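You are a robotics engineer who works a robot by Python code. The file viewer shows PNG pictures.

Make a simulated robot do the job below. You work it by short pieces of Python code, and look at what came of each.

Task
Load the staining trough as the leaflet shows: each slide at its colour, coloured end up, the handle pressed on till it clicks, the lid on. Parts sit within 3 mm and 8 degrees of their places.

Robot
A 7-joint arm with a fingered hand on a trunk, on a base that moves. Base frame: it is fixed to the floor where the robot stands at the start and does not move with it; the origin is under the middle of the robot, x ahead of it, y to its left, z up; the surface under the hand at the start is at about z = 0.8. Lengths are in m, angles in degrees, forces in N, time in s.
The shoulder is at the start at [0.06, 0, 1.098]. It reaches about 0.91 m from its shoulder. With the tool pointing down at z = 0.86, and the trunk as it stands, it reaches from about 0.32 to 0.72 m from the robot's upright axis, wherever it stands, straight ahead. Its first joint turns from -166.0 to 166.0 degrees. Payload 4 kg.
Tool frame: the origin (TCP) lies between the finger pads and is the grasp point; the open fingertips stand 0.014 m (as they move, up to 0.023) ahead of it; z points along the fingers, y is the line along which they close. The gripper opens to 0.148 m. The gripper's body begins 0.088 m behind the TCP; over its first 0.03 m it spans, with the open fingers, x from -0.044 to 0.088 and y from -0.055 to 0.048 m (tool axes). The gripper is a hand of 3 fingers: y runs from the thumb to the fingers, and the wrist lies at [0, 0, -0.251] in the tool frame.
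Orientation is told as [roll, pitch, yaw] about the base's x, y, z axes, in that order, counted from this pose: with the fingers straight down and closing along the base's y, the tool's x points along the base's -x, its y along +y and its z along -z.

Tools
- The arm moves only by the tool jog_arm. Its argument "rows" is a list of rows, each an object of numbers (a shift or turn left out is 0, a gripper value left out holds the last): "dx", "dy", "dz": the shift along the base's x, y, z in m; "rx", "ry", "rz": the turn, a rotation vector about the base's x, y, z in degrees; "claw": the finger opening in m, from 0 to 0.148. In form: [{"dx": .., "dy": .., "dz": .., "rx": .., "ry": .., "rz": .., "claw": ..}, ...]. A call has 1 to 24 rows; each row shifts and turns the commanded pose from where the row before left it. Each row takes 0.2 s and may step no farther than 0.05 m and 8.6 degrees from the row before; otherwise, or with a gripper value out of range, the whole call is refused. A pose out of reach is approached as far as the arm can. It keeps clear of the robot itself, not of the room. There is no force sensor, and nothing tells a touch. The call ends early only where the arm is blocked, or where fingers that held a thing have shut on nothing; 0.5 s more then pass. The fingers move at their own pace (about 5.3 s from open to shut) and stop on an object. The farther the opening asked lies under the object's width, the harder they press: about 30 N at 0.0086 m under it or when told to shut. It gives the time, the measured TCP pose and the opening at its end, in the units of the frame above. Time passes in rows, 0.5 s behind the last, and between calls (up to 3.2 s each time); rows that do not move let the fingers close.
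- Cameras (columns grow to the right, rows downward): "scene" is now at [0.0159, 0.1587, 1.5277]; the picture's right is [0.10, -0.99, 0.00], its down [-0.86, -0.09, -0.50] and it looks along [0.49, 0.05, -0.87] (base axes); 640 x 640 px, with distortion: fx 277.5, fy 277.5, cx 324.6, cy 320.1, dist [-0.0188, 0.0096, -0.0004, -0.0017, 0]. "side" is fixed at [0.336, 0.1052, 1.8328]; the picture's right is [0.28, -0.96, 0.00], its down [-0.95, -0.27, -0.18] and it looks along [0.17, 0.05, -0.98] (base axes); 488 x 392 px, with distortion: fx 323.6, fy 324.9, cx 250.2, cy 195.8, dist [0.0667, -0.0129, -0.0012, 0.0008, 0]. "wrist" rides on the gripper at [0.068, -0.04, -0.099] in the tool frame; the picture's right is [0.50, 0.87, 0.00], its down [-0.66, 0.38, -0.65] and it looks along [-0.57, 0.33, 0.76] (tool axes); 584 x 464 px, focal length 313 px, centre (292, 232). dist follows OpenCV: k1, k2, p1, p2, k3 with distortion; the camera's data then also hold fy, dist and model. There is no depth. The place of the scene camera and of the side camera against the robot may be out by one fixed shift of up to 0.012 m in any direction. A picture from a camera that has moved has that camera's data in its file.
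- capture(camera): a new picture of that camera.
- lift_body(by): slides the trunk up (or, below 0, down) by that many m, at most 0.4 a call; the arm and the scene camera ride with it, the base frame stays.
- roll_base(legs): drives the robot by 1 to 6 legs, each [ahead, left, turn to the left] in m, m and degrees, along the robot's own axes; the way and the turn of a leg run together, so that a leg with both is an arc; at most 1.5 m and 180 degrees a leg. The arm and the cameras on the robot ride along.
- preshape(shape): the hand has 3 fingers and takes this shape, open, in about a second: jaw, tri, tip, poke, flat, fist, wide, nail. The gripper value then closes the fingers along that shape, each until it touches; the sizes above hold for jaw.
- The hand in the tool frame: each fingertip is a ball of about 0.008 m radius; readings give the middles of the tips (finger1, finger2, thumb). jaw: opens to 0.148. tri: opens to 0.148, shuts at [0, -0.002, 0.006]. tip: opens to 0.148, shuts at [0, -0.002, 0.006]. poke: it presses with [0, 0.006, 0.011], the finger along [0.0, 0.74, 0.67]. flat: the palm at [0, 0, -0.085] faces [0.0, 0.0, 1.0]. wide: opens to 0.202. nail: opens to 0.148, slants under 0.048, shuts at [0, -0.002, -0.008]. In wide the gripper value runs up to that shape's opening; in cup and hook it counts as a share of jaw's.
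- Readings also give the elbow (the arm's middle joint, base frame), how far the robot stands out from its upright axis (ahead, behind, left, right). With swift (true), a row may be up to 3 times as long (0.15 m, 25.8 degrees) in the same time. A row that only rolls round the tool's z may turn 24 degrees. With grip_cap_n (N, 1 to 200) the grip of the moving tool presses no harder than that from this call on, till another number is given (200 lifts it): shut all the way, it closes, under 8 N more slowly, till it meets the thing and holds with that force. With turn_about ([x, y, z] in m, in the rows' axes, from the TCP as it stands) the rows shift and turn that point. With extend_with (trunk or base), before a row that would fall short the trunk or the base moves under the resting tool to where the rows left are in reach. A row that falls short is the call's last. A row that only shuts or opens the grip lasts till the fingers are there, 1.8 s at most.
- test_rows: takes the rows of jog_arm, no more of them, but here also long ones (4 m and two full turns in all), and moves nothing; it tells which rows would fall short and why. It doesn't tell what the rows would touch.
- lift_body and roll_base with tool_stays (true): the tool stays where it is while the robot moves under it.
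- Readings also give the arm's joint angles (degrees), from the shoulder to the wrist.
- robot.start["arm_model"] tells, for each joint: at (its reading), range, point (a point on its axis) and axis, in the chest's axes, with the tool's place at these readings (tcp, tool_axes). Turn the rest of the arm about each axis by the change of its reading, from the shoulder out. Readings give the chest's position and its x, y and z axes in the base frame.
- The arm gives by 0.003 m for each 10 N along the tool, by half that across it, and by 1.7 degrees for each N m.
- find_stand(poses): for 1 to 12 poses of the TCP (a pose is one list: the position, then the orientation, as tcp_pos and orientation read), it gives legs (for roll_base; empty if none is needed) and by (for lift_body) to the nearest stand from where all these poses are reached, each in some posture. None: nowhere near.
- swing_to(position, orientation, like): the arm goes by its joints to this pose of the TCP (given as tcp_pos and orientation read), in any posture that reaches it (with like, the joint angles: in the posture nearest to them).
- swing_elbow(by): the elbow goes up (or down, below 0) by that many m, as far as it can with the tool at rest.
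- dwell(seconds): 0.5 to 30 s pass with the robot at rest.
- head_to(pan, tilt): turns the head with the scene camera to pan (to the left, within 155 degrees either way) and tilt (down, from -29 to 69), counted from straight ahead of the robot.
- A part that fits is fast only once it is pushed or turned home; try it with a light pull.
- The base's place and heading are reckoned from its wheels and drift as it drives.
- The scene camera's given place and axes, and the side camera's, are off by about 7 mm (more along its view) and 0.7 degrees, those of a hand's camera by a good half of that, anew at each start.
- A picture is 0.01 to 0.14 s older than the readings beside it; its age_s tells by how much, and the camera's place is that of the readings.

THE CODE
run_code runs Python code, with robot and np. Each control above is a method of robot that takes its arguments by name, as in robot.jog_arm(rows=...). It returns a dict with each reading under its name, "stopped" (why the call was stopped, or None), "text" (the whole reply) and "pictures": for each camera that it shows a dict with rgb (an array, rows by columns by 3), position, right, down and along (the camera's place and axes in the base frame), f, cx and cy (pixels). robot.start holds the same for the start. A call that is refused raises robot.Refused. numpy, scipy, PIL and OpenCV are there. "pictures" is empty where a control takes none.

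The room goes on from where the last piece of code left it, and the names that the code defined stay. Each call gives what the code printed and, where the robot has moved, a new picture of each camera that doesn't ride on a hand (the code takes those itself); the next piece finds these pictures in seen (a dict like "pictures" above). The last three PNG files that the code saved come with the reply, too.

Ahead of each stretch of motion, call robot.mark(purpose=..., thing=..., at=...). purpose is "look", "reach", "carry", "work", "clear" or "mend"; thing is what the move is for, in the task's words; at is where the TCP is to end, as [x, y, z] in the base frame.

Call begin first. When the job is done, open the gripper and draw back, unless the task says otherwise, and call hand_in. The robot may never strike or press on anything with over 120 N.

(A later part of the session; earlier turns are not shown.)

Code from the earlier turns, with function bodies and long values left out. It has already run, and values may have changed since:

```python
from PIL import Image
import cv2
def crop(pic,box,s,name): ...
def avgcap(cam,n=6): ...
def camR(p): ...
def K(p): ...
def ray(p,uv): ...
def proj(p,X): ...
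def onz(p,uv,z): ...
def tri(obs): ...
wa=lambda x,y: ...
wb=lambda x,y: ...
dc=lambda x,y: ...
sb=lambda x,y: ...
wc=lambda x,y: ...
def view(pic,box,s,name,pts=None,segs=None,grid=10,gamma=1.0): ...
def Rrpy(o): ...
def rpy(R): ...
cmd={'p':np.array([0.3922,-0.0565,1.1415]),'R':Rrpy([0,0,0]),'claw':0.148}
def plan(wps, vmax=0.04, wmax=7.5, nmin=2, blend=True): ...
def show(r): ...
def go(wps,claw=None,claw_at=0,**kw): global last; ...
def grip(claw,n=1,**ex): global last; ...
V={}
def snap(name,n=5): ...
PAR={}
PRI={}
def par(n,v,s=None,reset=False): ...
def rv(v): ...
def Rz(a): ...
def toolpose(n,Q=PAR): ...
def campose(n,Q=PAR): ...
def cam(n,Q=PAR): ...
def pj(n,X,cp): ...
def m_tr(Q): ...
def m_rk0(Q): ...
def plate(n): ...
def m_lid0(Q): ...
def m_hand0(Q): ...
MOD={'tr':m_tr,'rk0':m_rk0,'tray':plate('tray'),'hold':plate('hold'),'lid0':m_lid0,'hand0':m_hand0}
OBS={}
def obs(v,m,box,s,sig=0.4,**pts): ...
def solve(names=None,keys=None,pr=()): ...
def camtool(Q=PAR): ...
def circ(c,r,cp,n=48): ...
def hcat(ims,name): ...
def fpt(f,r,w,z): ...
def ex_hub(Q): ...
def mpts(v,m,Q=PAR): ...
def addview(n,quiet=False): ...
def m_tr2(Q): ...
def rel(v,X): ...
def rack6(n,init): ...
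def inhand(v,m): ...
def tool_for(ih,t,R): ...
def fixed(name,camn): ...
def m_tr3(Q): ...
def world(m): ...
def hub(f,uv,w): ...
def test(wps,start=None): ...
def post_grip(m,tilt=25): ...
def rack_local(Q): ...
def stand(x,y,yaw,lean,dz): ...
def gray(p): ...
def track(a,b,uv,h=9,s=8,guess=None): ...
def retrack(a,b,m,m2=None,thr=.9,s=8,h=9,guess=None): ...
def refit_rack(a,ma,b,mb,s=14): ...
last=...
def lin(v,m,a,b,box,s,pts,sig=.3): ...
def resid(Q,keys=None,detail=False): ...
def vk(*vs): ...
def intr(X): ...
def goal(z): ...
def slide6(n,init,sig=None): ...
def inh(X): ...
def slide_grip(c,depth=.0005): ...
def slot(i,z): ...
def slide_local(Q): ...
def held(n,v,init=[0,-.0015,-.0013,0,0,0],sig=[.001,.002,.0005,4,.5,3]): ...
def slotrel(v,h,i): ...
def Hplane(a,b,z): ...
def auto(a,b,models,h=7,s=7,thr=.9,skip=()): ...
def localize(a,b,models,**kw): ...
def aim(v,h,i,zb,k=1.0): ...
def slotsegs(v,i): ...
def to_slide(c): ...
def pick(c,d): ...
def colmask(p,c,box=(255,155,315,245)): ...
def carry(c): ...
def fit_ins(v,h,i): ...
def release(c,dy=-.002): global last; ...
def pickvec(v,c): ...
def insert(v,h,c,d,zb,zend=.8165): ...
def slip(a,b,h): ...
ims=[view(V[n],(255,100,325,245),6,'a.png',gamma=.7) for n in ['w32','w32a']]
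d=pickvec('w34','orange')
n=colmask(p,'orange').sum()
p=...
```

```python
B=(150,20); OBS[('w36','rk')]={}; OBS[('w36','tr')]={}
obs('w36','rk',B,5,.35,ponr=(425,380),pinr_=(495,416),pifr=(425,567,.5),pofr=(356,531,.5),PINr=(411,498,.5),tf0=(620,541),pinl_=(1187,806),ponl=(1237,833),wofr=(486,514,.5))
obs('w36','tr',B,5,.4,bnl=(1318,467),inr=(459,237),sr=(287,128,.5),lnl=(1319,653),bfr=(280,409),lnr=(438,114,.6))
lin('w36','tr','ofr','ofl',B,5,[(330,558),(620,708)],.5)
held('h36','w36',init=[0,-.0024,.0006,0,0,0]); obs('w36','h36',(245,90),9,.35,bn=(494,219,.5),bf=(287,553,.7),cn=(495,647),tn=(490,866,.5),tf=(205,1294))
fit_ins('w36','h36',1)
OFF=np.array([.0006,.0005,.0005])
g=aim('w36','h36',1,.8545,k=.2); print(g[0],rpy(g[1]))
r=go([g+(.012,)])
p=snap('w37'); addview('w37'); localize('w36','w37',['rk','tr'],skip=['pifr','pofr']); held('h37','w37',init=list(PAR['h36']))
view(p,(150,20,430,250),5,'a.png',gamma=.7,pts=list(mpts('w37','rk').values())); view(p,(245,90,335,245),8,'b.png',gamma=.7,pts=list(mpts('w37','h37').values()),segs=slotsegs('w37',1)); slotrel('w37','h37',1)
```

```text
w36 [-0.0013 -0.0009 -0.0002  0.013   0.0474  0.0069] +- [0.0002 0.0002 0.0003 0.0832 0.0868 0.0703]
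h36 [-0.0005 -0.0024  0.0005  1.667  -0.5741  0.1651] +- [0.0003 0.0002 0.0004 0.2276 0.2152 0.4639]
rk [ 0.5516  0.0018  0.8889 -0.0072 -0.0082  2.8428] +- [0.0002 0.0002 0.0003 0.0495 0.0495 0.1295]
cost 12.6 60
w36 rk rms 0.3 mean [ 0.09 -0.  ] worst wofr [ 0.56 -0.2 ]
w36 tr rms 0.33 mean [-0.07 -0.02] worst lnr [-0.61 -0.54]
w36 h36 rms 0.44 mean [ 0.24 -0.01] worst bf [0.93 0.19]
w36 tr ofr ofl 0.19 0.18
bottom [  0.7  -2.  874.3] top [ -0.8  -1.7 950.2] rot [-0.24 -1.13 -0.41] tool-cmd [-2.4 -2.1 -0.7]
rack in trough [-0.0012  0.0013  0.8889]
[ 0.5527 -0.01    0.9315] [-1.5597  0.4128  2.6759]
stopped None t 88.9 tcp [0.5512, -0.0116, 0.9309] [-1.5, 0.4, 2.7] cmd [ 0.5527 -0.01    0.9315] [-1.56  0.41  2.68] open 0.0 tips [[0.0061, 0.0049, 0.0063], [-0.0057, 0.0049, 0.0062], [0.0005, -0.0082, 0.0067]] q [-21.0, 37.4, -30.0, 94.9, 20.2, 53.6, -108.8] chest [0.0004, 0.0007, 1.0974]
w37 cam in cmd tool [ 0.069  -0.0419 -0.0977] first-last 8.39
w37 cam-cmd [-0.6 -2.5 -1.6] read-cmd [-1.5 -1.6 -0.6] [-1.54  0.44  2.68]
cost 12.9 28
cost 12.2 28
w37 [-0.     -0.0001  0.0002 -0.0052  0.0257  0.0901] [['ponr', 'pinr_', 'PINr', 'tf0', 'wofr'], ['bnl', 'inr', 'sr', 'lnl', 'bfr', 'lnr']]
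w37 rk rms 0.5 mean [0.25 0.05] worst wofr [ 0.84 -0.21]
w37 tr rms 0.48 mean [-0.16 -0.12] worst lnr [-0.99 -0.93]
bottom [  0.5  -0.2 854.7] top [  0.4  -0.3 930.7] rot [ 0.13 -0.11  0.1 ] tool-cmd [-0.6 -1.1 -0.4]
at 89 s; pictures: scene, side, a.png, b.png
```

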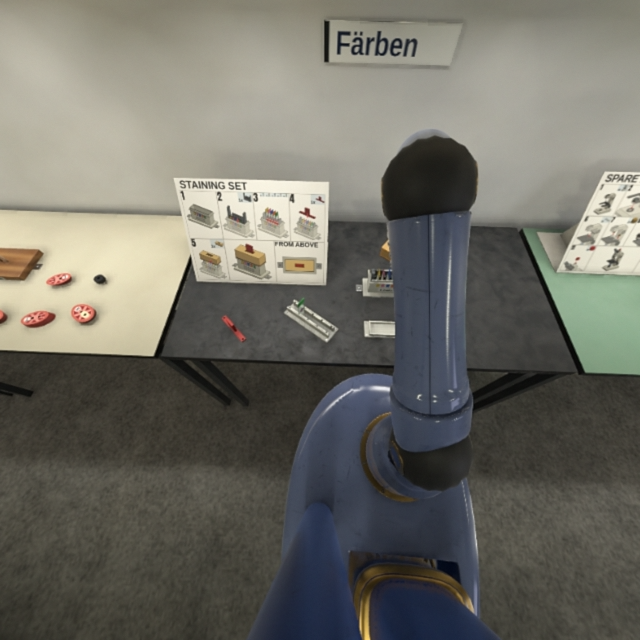

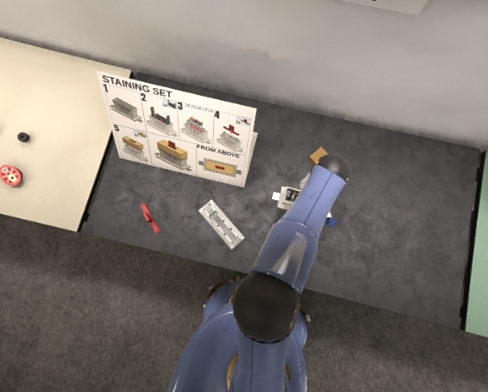

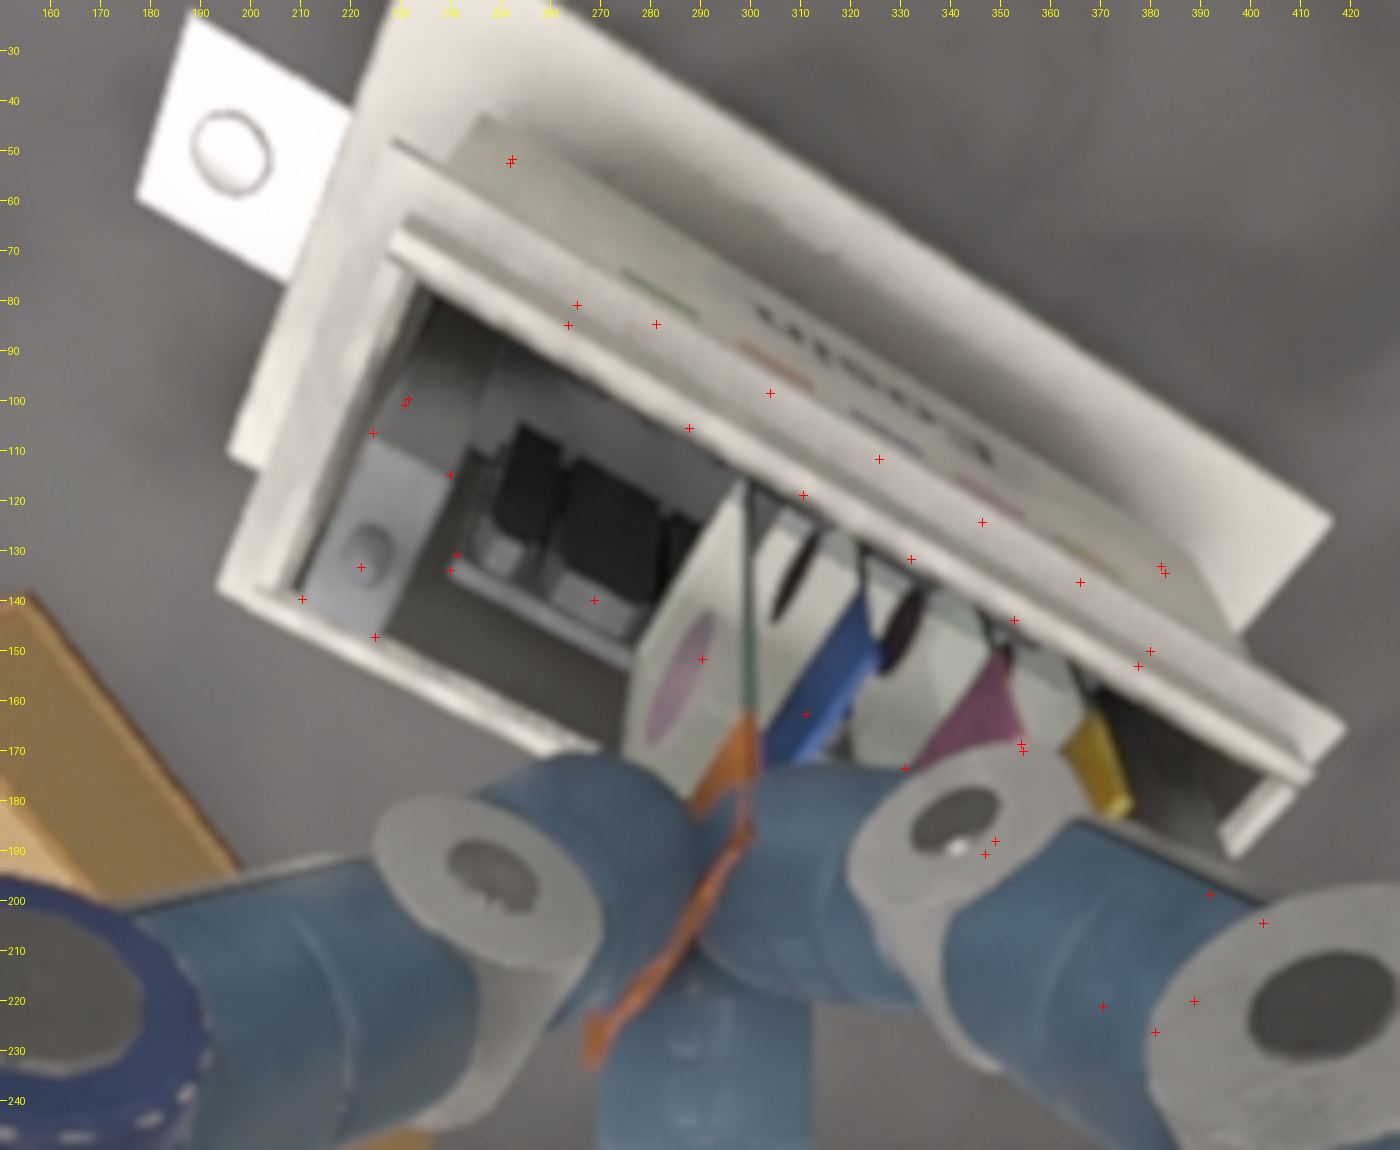

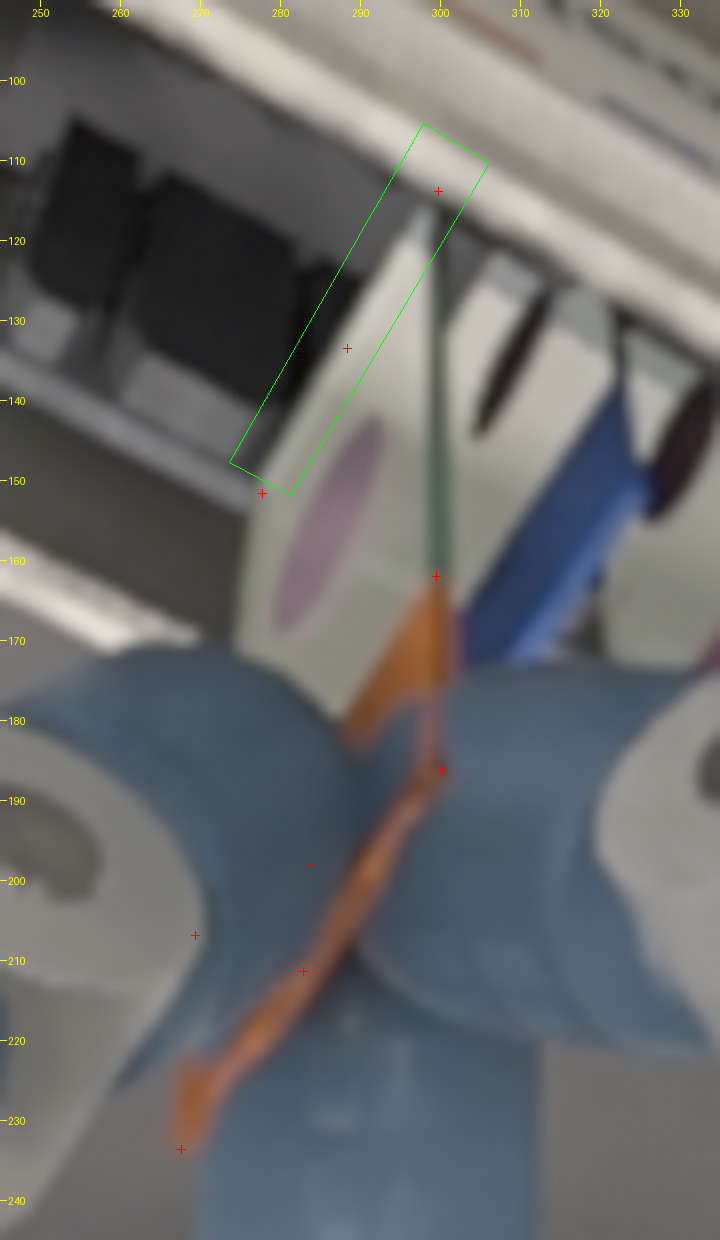

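```python
if insert('w37','h37','orange',[-.0004,.0001],.8547,zend=.8158):
    i1=Image.open('a.png').copy()
    release('orange',dy=-.0015)
    p=snap('w38'); addview('w38'); hcat([i1,view(p,(190,80,370,260),4,'a.png',gamma=.7)],'a.png')
    if last['opening']>.009:
        to_slide('green')
        p=snap('w39'); addview('w39'); view(p,(80,0,420,260),4,'b.png',gamma=.8,pts=[u for c in ['green'] for k,u in mpts('w39',c).items() if k in('tn','tf')]+list(mpts('w39','hold').values()))
        view(p,(250,120,330,220),8,'c.png',gamma=.8)
```

```text
stopped None t 90.2 tcp [0.5505, -0.0118, 0.9213] [-1.5, 0.4, 2.7] cmd [ 0.5523 -0.0099  0.9213] [-1.56  0.41  2.68] open 0.0 tips [[0.0061, 0.0049, 0.0063], [-0.0057, 0.0049, 0.0062], [0.0005, -0.0082, 0.0067]] q [-20.7, 38.1, -29.4, 95.7, 20.6, 52.1, -109.0] chest [0.0004, 0.0006, 1.0974]
w37a cam in cmd tool [ 0.0698 -0.0407 -0.1004] first-last 2.74
w37a cam-cmd [-1.3 -1.1  1.2] read-cmd [-1.8 -1.9 -0. ] [-1.52  0.41  2.7 ]
slip px [[0.0, 0.0], [0.0, 0.0]]
stopped None t 91.5 tcp [0.5498, -0.0114, 0.8932] [-1.5, 0.4, 2.7] cmd [ 0.5523 -0.0103  0.8926] [-1.56  0.41  2.68] open 0.0 tips [[0.0061, 0.0049, 0.0063], [-0.0065, 0.0041, 0.0068], [0.0005, -0.0082, 0.0067]] q [-19.4, 40.8, -27.7, 96.4, 21.7, 48.6, -109.8] chest [0.0004, 0.0006, 1.0974]
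w37b cam in cmd tool [ 0.0694 -0.0402 -0.0977] first-last 2.27
w37b cam-cmd [-1.1 -0.8 -1.6] read-cmd [-2.5 -1.1  0.6] [-1.55  0.44  2.67]
slip px [[0.0, -0.2], [-0.2, 0.2]]
stopped None t 93.6 tcp [0.5511, -0.0131, 0.8935] [-1.6, 0.4, 2.6] cmd [ 0.5523 -0.0118  0.8946] [-1.56  0.41  2.68] open 0.013 tips [[0.0121, 0.0069, 0.0057], [-0.0146, 0.0069, 0.0074], [-0.0005, -0.0147, 0.007]] q [-19.3, 40.7, -27.7, 96.4, 21.7, 48.7, -109.9] chest [0.0004, 0.0005, 1.0974]
w38 cam in cmd tool [ 0.0699 -0.0406 -0.0979] first-last 0.86
w38 cam-cmd [-1.5 -1.1 -1.3] read-cmd [-1.2 -1.3 -1.1] [-1.57  0.41  2.67]
stopped None t 96.3 tcp [0.4274, 0.2516, 0.9055] [-0.1, -0.1, -32.4] cmd [0.4299 0.2545 0.9058] [  0.     0.   -32.12] open 0.019 tips [[0.0145, 0.0088, 0.0056], [-0.014, 0.0088, 0.0053], [-0.0001, -0.0166, 0.0068]] q [-62.3, 35.2, -35.7, 107.4, 27.7, 46.3, -45.6] chest [0.0008, 0.0005, 1.0982]
w39 cam in cmd tool [ 0.0692 -0.0416 -0.0989] first-last 3.1
w39 cam-cmd [-2.1 -1.9 -0.6] read-cmd [-2.5 -2.9 -0.3] [ -0.09  -0.01 -32.3 ]
at 96 s; pictures: scene, side, a.png, b.png, c.png
```

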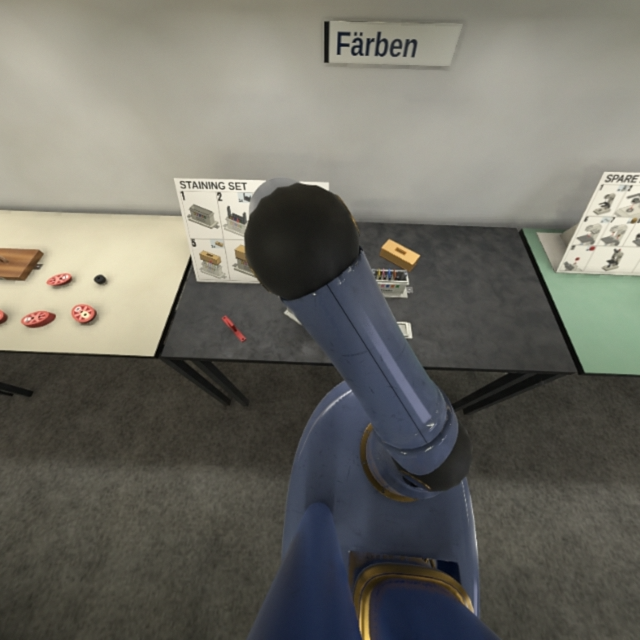

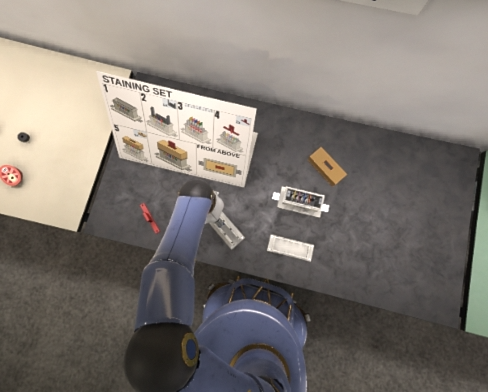

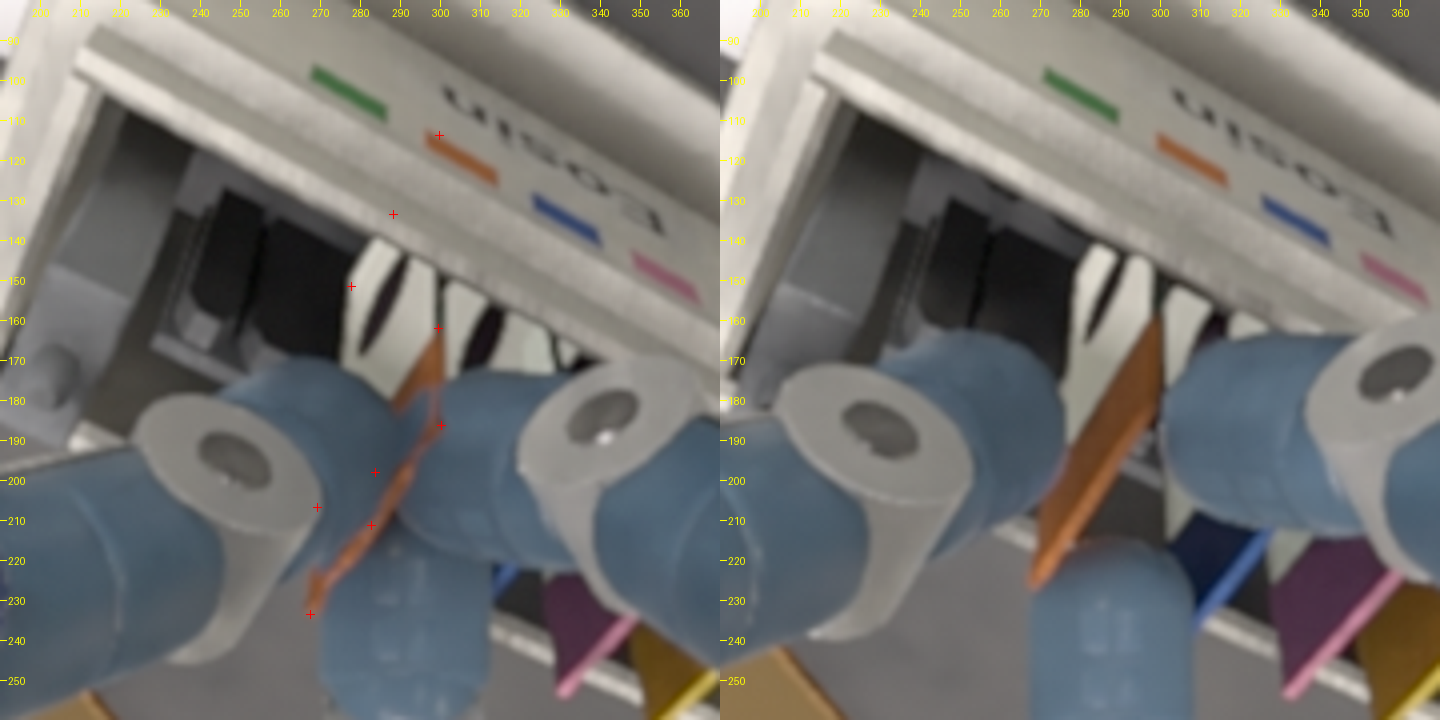

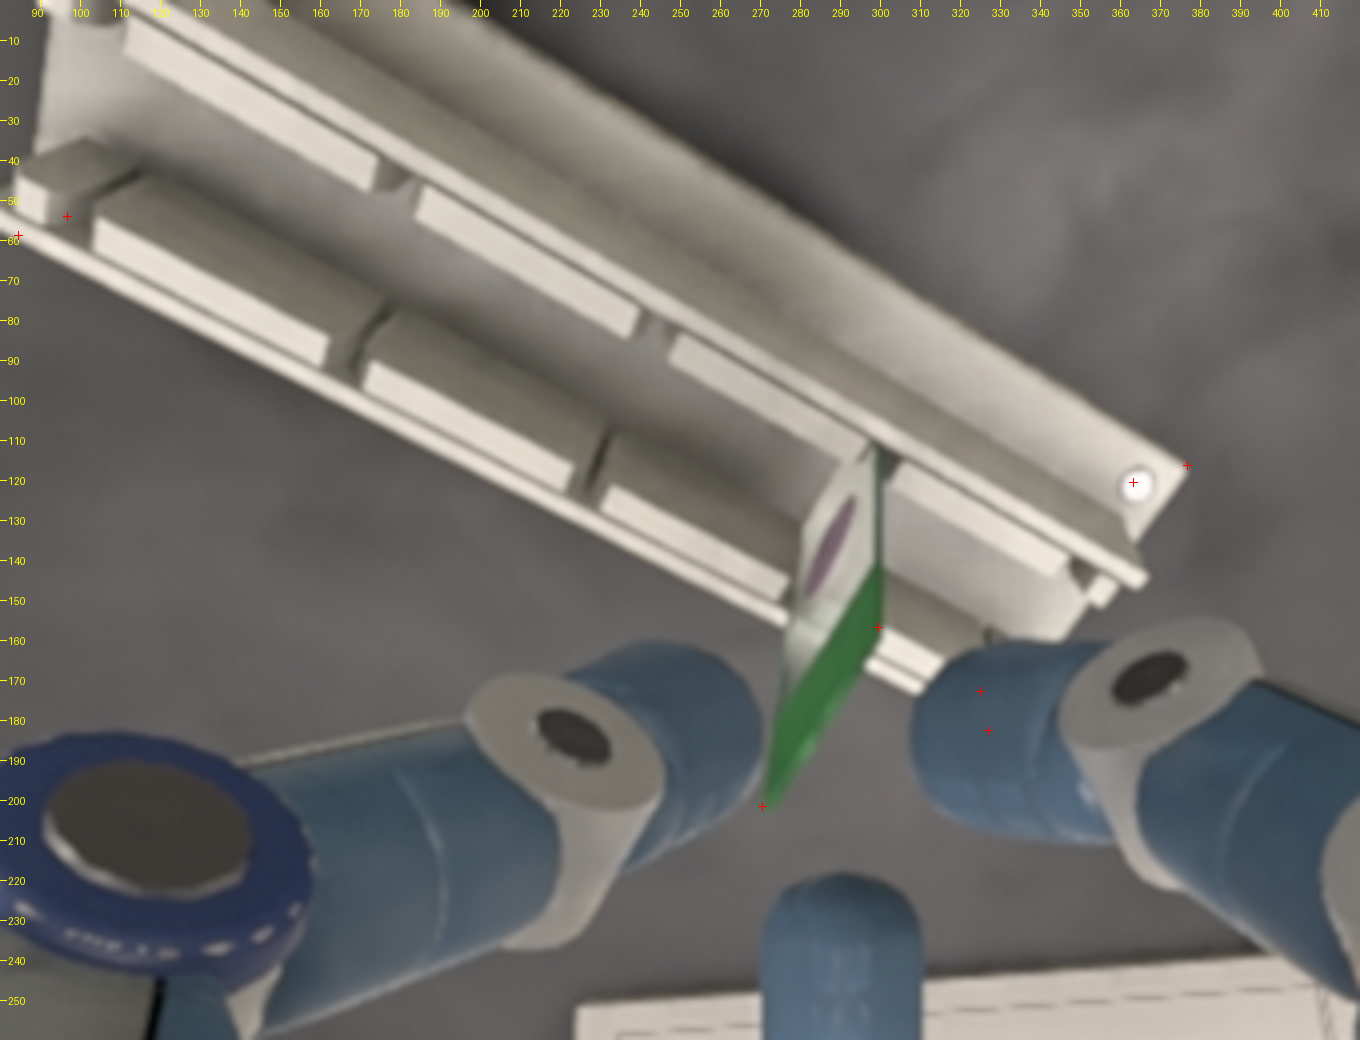

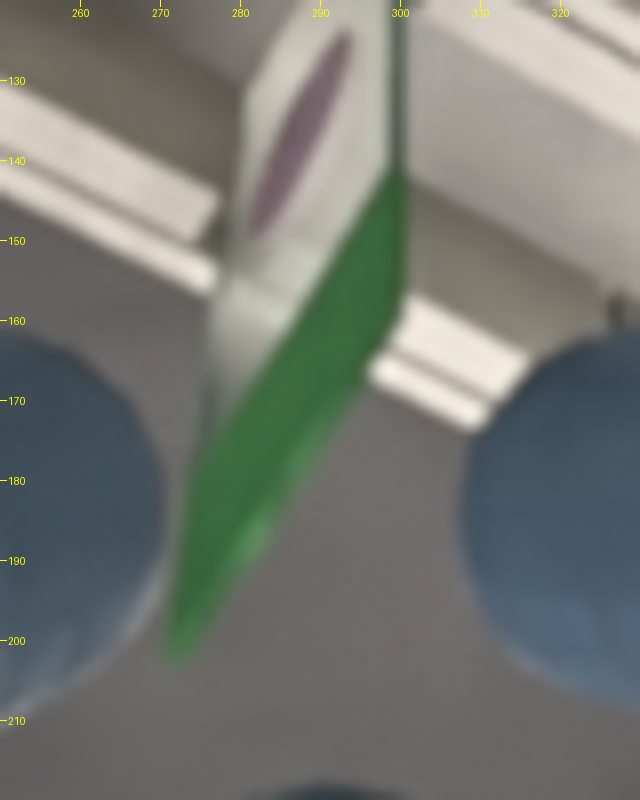

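```python
PRI['w39']=(np.zeros(6),np.array([.0012]*3+[.1]*3))
obs('w39','green',(250,120),8,.4,tn=(397,303),tf=(175,667),cn=(396,165)); obs('w39','hold',(80,0),4,.4,nl=(1190,470),snl=(1136,485))
solve(names=['w39'],keys=vk('w39'),pr='all'); print(rel('w39',PAR['green'][:3]),toolpose('w39')[0]-cmd['p'])
d=pickvec('w39','green')+[-.0003,.0003,0]; print(d)
pick('green',d); p=snap('w40'); addview('w40'); n=colmask(p,'green').sum(); print(n); view(p,(245,90,335,245),6,'c.png',gamma=.7)
if n>150:
    carry('green'); p=snap('w41'); addview('w41'); localize('w36','w41',['rk','tr'],skip=['pifr'])
    view(p,(170,30,450,260),5,'a.png',gamma=.7,pts=list(mpts('w41','rk').values())); view(p,(245,90,345,245),9,'b.png',gamma=.7)
```

```text
w39 [-0.0004 -0.0001 -0.0005 -0.0318  0.0031 -0.0601] +- [0.0004 0.0001 0.0006 0.0889 0.0914 0.1016]
cost 8.0 16
[-0.0006 -0.0021  0.0222] [-0.0016 -0.0013 -0.0008]
[-0.0006  0.0016  0.0221]
stopped None t 97.2 tcp [0.4294, 0.255, 0.8835] [0.0, -0.1, -32.3] cmd [0.4312 0.2555 0.8837] [  0.     0.   -32.12] open 0.019 tips [[0.0145, 0.0088, 0.0056], [-0.014, 0.0088, 0.0053], [-0.0001, -0.0166, 0.0068]] q [-60.6, 37.8, -33.6, 107.2, 29.3, 43.9, -46.8] chest [0.0009, 0.0005, 1.0982]
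stopped None t 98.9 tcp [0.4292, 0.2553, 0.8837] [0.0, -0.1, -32.3] cmd [0.4312 0.2555 0.8837] [  0.     0.   -32.12] open 0.0008 tips [[0.0061, 0.0037, 0.006], [-0.0056, 0.004, 0.0059], [-0.0002, -0.0092, 0.0062]] q [-60.6, 37.8, -33.6, 107.2, 29.3, 43.8, -46.8] chest [0.0009, 0.0005, 1.0982]
w40 cam in cmd tool [ 0.0693 -0.0409 -0.0989] first-last 8.31
w40 cam-cmd [-1.7 -1.  -0.6] read-cmd [-2.  -0.2 -0. ] [ -0.03  -0.01 -32.24]
169
stopped None t 102.3 tcp [0.5504, -0.0269, 0.9497] [-2.0, -0.5, 2.5] cmd [ 0.5538 -0.0249  0.9514] [-1.79 -0.72  2.35] open 0.0008 tips [[0.0061, 0.0037, 0.006], [-0.0073, 0.0038, 0.0047], [-0.0002, -0.0092, 0.0062]] q [-22.0, 36.0, -33.5, 95.2, 21.0, 54.7, -110.9] chest [0.0008, 0.0004, 1.0981]
w41 cam in cmd tool [ 0.0699 -0.0427 -0.0961] first-last 3.78
w41 cam-cmd [-1.9 -3.9 -3.8] read-cmd [-3.4 -2.  -1.7] [-1.97 -0.52  2.42]
cost 72.5 20
cost 4.8 18
w41 [-0.001  -0.0004 -0.0009 -0.0003  0.055   0.1084] [['pinr_'], ['bnl', 'inr', 'sr', 'lnl', 'bfr']]
w41 rk rms 0.33 mean [-0.35  0.3 ] worst pinr_ [-0.35  0.3 ]
w41 tr rms 0.28 mean [ 0.12 -0.12] worst bnl [ 0.36 -0.35]
at 102 s; pictures: scene, side, c.png, a.png, b.png
```

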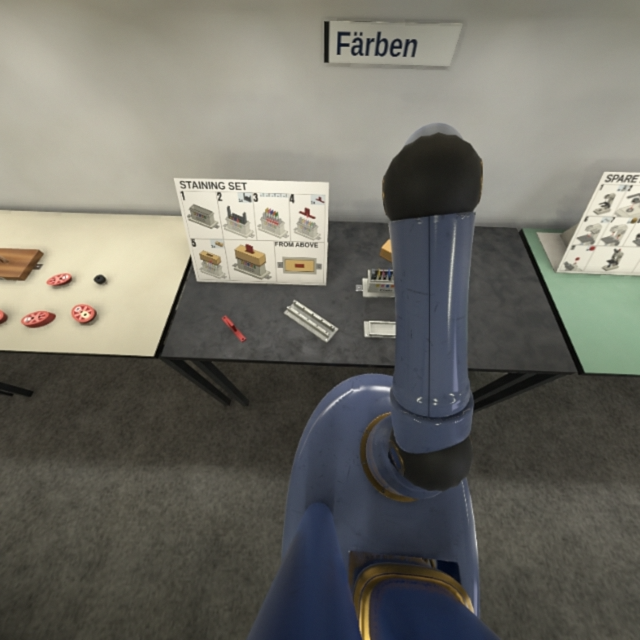

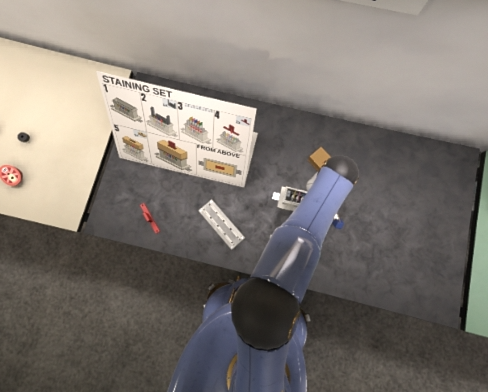

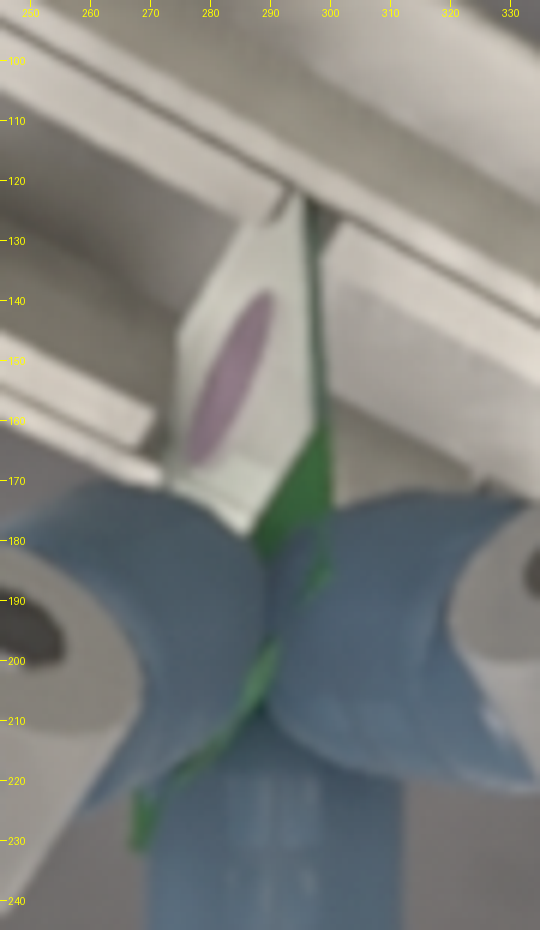

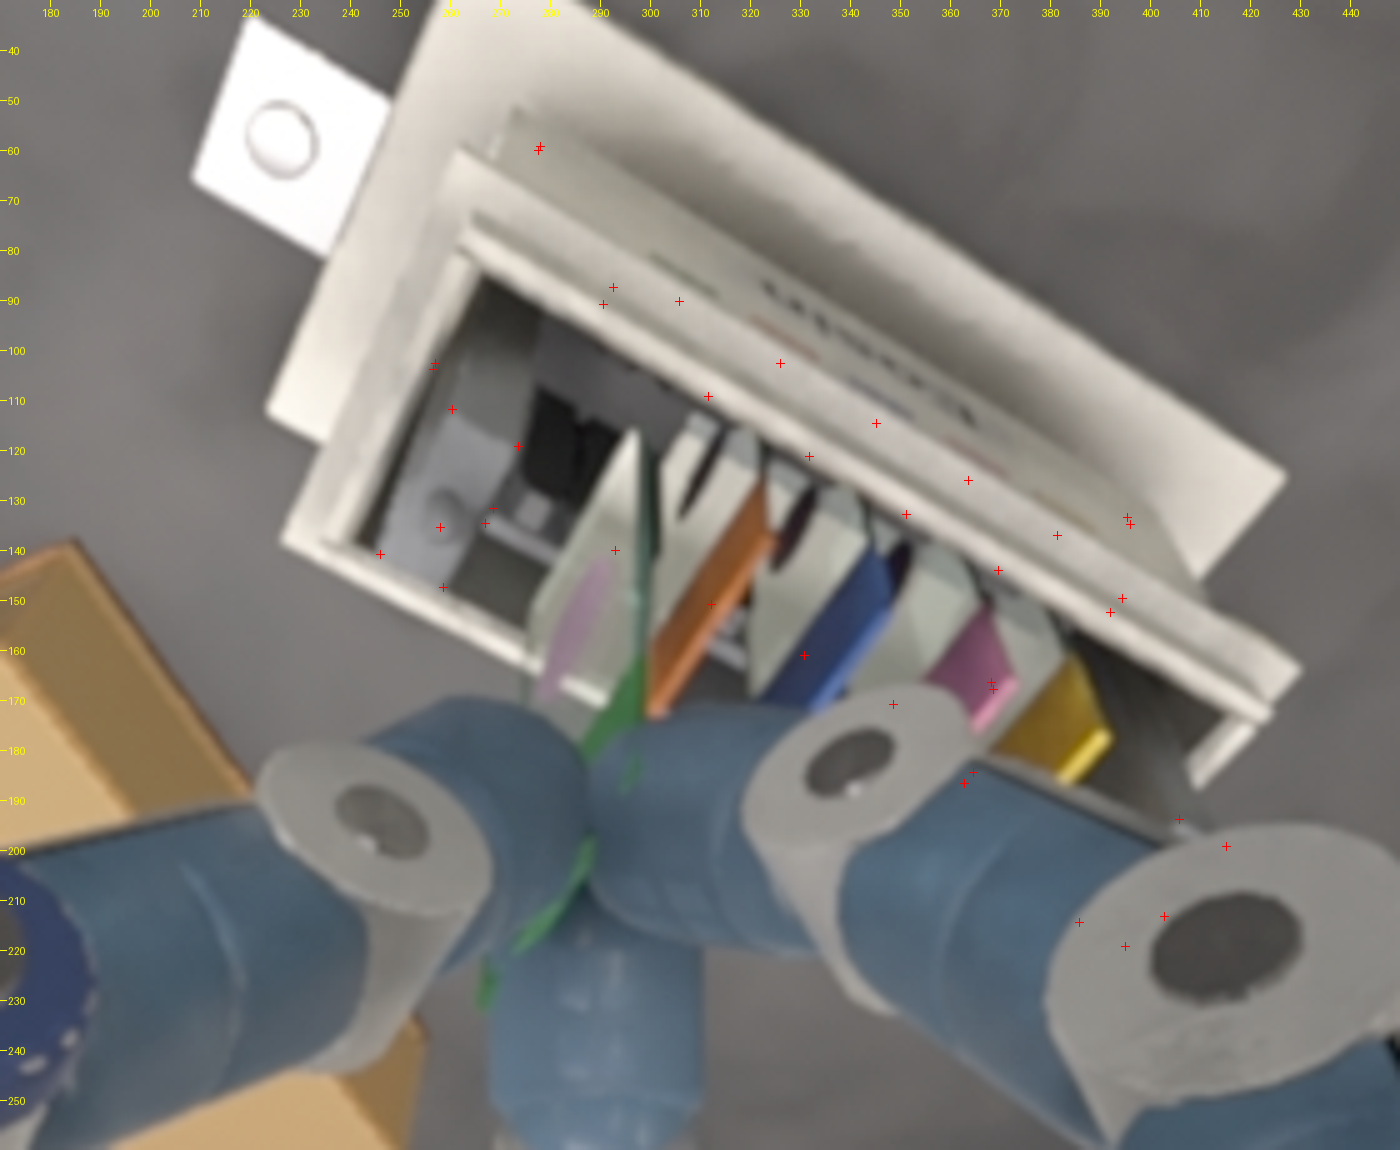

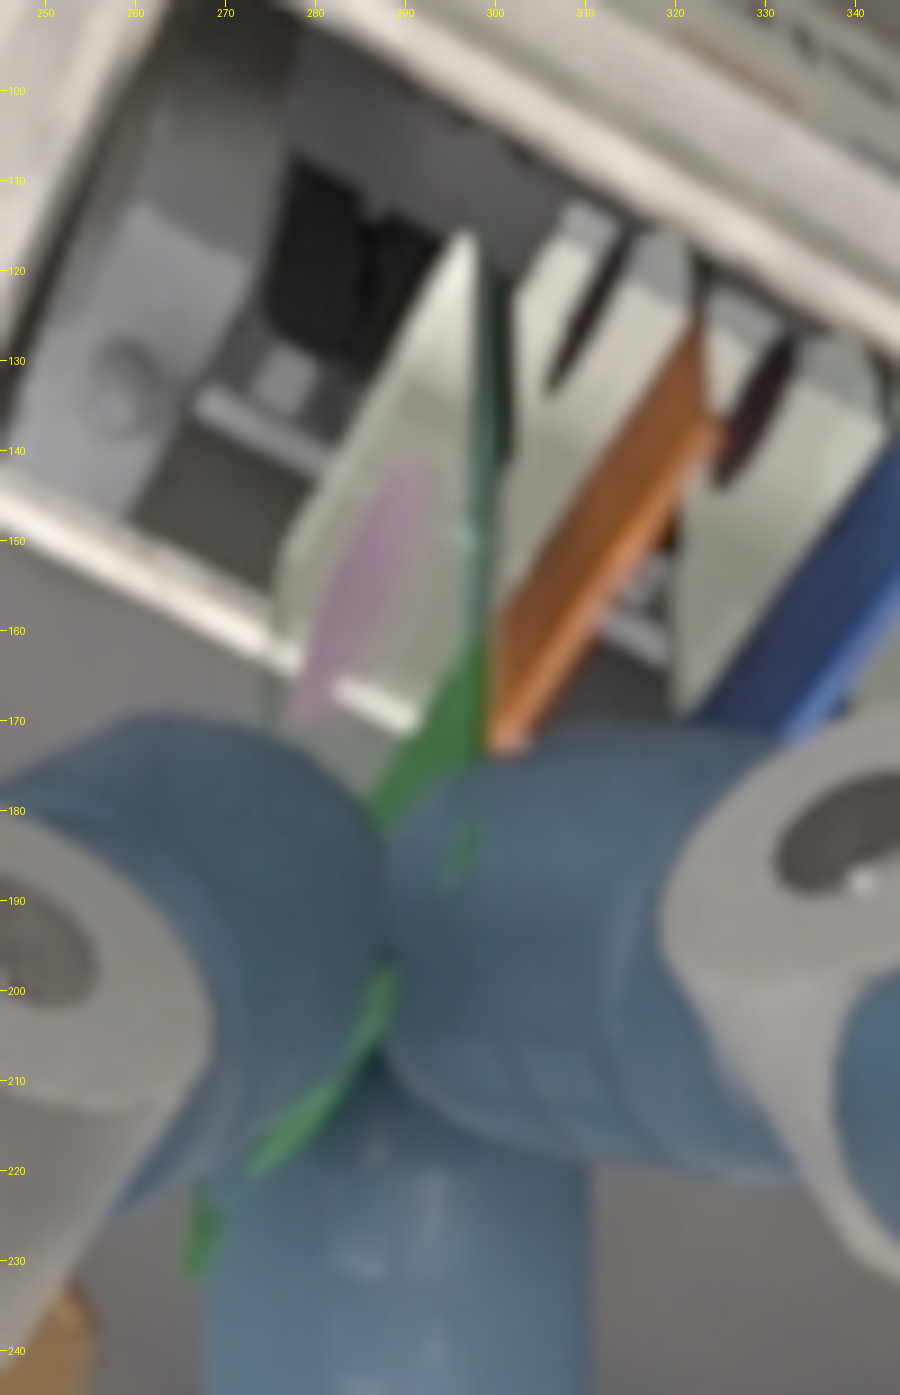

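```python
d,t,R=MOD['rk4'](PAR); o,v=ray(cam('w4'),(105+751/7,5+883/7)); o=R.T@(o-t); v=R.T@v; TE=o+v*(PAR['rk_teeth'][2]-o[2])/v[2]; print(TE)
_rl4=rack_local
def rack_local(Q):
    d=_rl4(Q); d['te']=list(TE); p=Q['rk_post']; d['PBr']=[0,-(p[1]+p[2])/2,0]; d['PBl']=[0,(p[1]+p[2])/2,0]; return d
B=(170,30); OBS[('w41','rk')]={}
obs('w41','rk',(245,90),9,.35,ponr=(135,197),pinr_=(253,264),te=(285,382),PINr=(112,404,.5),wofr=(192,408,.5)); obs('w41','rk',B,5,.5,pinl_=(1178,819),pofr=(374,556))
lin('w41','tr','ofr','ofl',B,5,[(330,570),(520,668)],.5)
held('h41','w41',init=[0,-.003,.0012,0,0,0]); obs('w41','h41',(245,90),9,.35,bn=(481,230,.5),bf=(277,568,.7),cn=(479,636),tn=(475,842,.8),tf=(194,1281))
fit_ins('w41','h41',0)
OFF=np.array([.0009,.0007,.0005])
g=aim('w41','h41',0,.8545,k=.2); print(g[0],rpy(g[1]))
r=go([g+(.012,)])
p=snap('w42'); addview('w42'); localize('w41','w42',['rk','tr'],skip=['pifr','pofr']); held('h42','w42',init=list(PAR['h41']))
view(p,(170,30,450,260),5,'a.png',gamma=.7,pts=list(mpts('w42','rk').values())); view(p,(245,90,335,245),8,'b.png',gamma=.7,pts=list(mpts('w42','h42').values()),segs=slotsegs('w42',0)); slotrel('w42','h42',0)
```

```text
[ 0.0116 -0.0347 -0.0388]
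w41 [-0.0011 -0.0002 -0.0011 -0.0357  0.0692  0.0779] +- [0.0002 0.0002 0.0003 0.0846 0.0924 0.0766]
h41 [-0.0004 -0.0031  0.0012  2.061  -1.6334  0.3327] +- [0.0003 0.0002 0.0004 0.2332 0.2399 0.4638]
rk [ 0.5517  0.0016  0.8888  0.0071 -0.0189  2.9184] +- [0.0002 0.0002 0.0003 0.0495 0.0509 0.1958]
cost 16.2 54
w41 rk rms 0.45 mean [ 0.08 -0.05] worst te [-0.16 -1.14]
w41 tr rms 0.26 mean [-0.02  0.04] worst bfr [0.07 0.53]
w41 h41 rms 0.45 mean [ 0.29 -0.01] worst tn [0.95 0.36]
w41 tr ofr ofl 0.12 0.04
bottom [  1.4  -1.2 871.9] top [ -1.3  -1.3 947.9] rot [ 0.05 -2.07 -0.06] tool-cmd [-2.4 -1.7 -2.5]
rack in trough [-0.0011  0.0011  0.8888]
[ 0.5539 -0.0244  0.9325] [-1.8591  1.3546  2.4245]
stopped None t 103.3 tcp [0.5531, -0.0251, 0.9303] [-2.0, 1.5, 2.4] cmd [ 0.5539 -0.0244  0.9325] [-1.86  1.35  2.42] open 0.0008 tips [[0.0061, 0.0037, 0.006], [-0.0073, 0.0038, 0.0047], [-0.0002, -0.0092, 0.0062]] q [-20.9, 38.9, -32.3, 93.7, 21.4, 55.2, -110.9] chest [0.001, 0.0005, 1.0981]
w42 cam in cmd tool [ 0.0692 -0.0408 -0.0967] first-last 3.71
w42 cam-cmd [-1.  -1.6 -2.7] read-cmd [-0.8 -0.7 -2.2] [-1.95  1.44  2.42]
cost 14.2 26
cost 14.0 26
w42 [-0.0013 -0.0002 -0.0009 -0.0265  0.1178  0.1177] [['ponr', 'pinr_', 'te', 'PINr', 'wofr'], ['bnl', 'inr', 'sr', 'lnl', 'bfr']]
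w42 rk rms 0.6 mean [ 0.11 -0.03] worst te [ 0.79 -0.98]
w42 tr rms 0.3 mean [-0.01 -0.03] worst bfr [0.04 0.55]
bottom [ -0.4   0.3 853.3] top [ -0.5   0.2 929.3] rot [ 0.1  -0.06 -0.02] tool-cmd [-1.7 -0.8 -2.1]
at 103 s; pictures: scene, side, a.png, b.png
```

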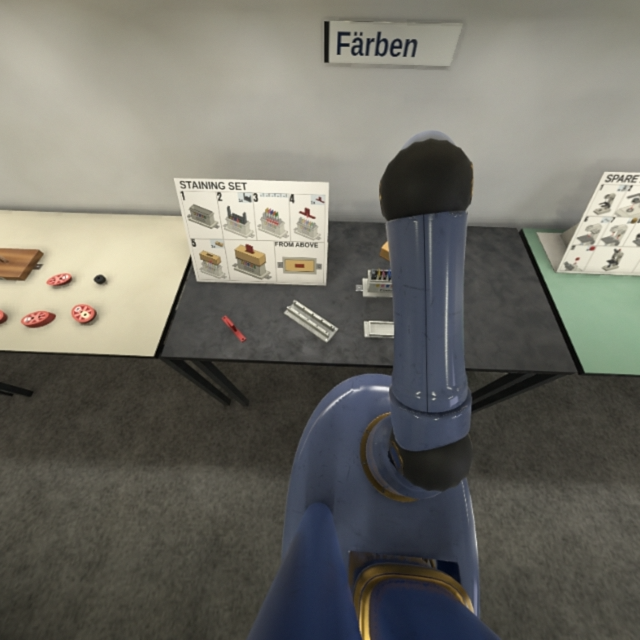

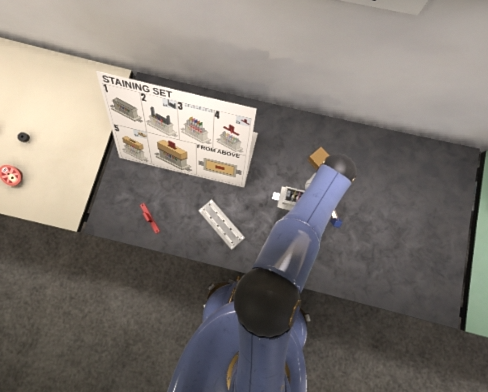

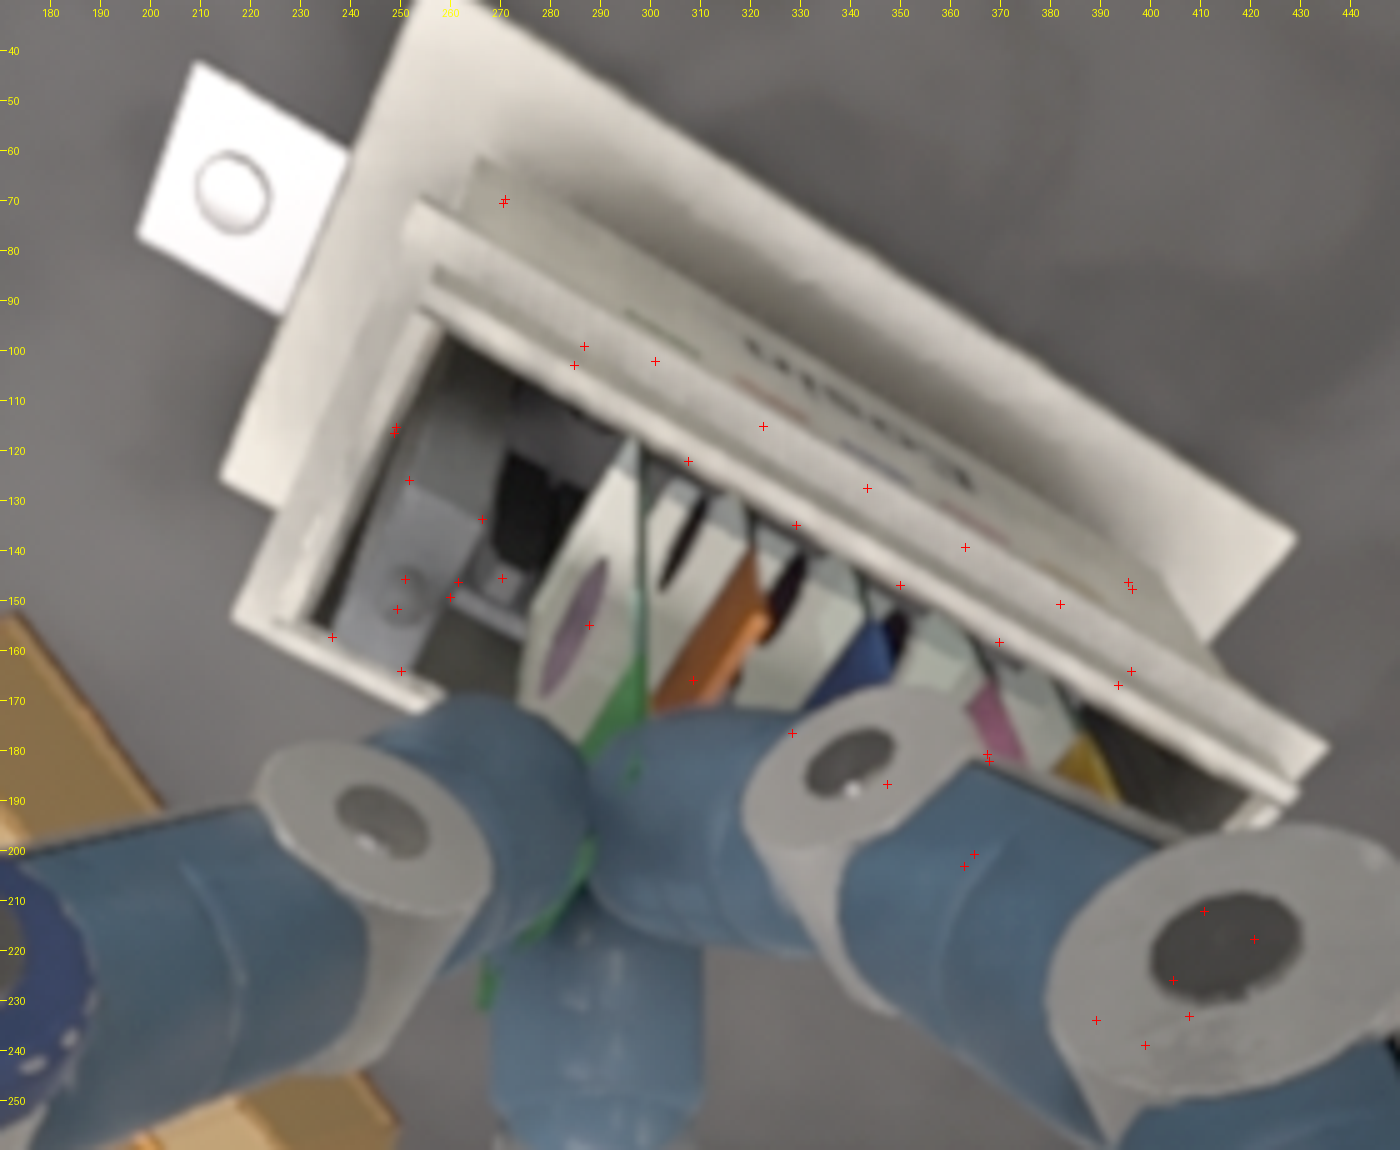

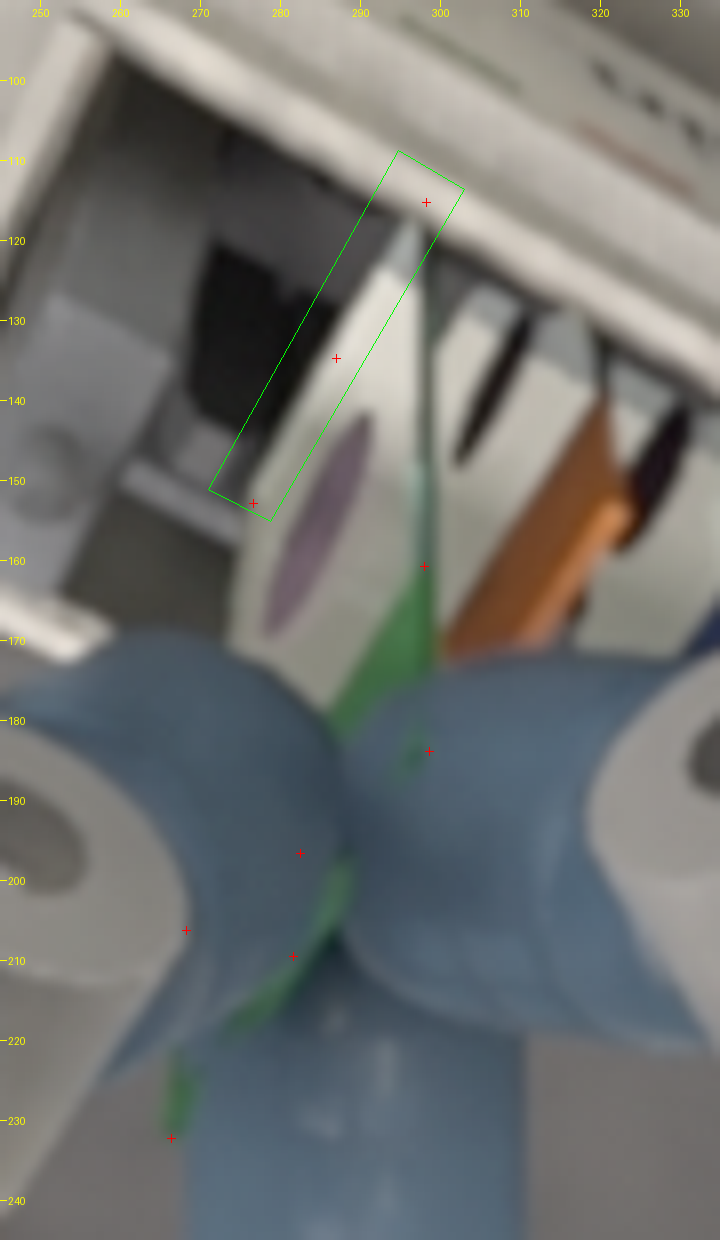

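```python
if insert('w42','h42','green',[.0001,0.],.8538,zend=.8215):
    i1=Image.open('a.png').copy()
    release('green',dy=.0035)
    p=snap('w43'); addview('w43'); hcat([i1,view(p,(190,80,370,260),4,'a.png',gamma=.7)],'a.png')
view(fixed('D43','side'),(130,195,170,240),20,'b.png',grid=5); view(fixed('S43','scene'),(213,308,255,350),20,'c.png',grid=5)
```

```text
stopped None t 104.5 tcp [0.5518, -0.0249, 0.9211] [-2.0, 1.5, 2.4] cmd [ 0.554  -0.0244  0.9232] [-1.86  1.35  2.42] open 0.0008 tips [[0.0061, 0.0037, 0.006], [-0.0073, 0.0038, 0.0047], [-0.0002, -0.0092, 0.0062]] q [-20.6, 39.6, -31.8, 94.0, 21.8, 54.2, -111.1] chest [0.001, 0.0004, 1.0981]
w42a cam in cmd tool [ 0.0703 -0.0399 -0.0972] first-last 1.05
w42a cam-cmd [-2.3 -0.7 -2.3] read-cmd [-2.2 -0.5 -2.1] [-1.93  1.48  2.43]
slip px [[0.0, 0.0], [0.0, 0.0]]
stopped None t 105.6 tcp [0.5527, -0.0254, 0.8976] [-2.0, 1.5, 2.4] cmd [ 0.554  -0.0248  0.9002] [-1.86  1.35  2.42] open 0.0009 tips [[0.0061, 0.0037, 0.006], [-0.0073, 0.0038, 0.0047], [-0.0002, -0.0092, 0.0062]] q [-19.5, 41.9, -30.3, 94.6, 22.8, 51.4, -111.7] chest [0.0009, 0.0005, 1.0981]
w42b cam in cmd tool [ 0.0702 -0.0399 -0.0969] first-last 1.42
w42b cam-cmd [-2.2 -0.9 -2.6] read-cmd [-1.3 -0.6 -2.6] [-1.96  1.47  2.42]
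slip px [[-0.2, 0.6], [0.2, 0.0]]
stopped None t 107.8 tcp [0.5521, -0.0233, 0.9017] [-2.0, 1.5, 2.4] cmd [ 0.554  -0.0213  0.9022] [-1.86  1.35  2.42] open 0.0131 tips [[0.0116, 0.0072, 0.0052], [-0.0122, 0.0053, 0.005], [-0.0001, -0.0167, 0.0076]] q [-21.0, 41.8, -31.9, 94.6, 23.8, 52.0, -112.0] chest [0.0008, 0.0004, 1.0979]
w43 cam in cmd tool [ 0.0696 -0.0407 -0.0982] first-last 2.96
w43 cam-cmd [-1.5 -1.4 -1.2] read-cmd [-1.9 -2.  -0.5] [-1.93  1.45  2.43]
side noise 0.5835677761480447
scene noise 0.5607021298738804
at 108 s; pictures: scene, side, a.png, b.png, c.png
```

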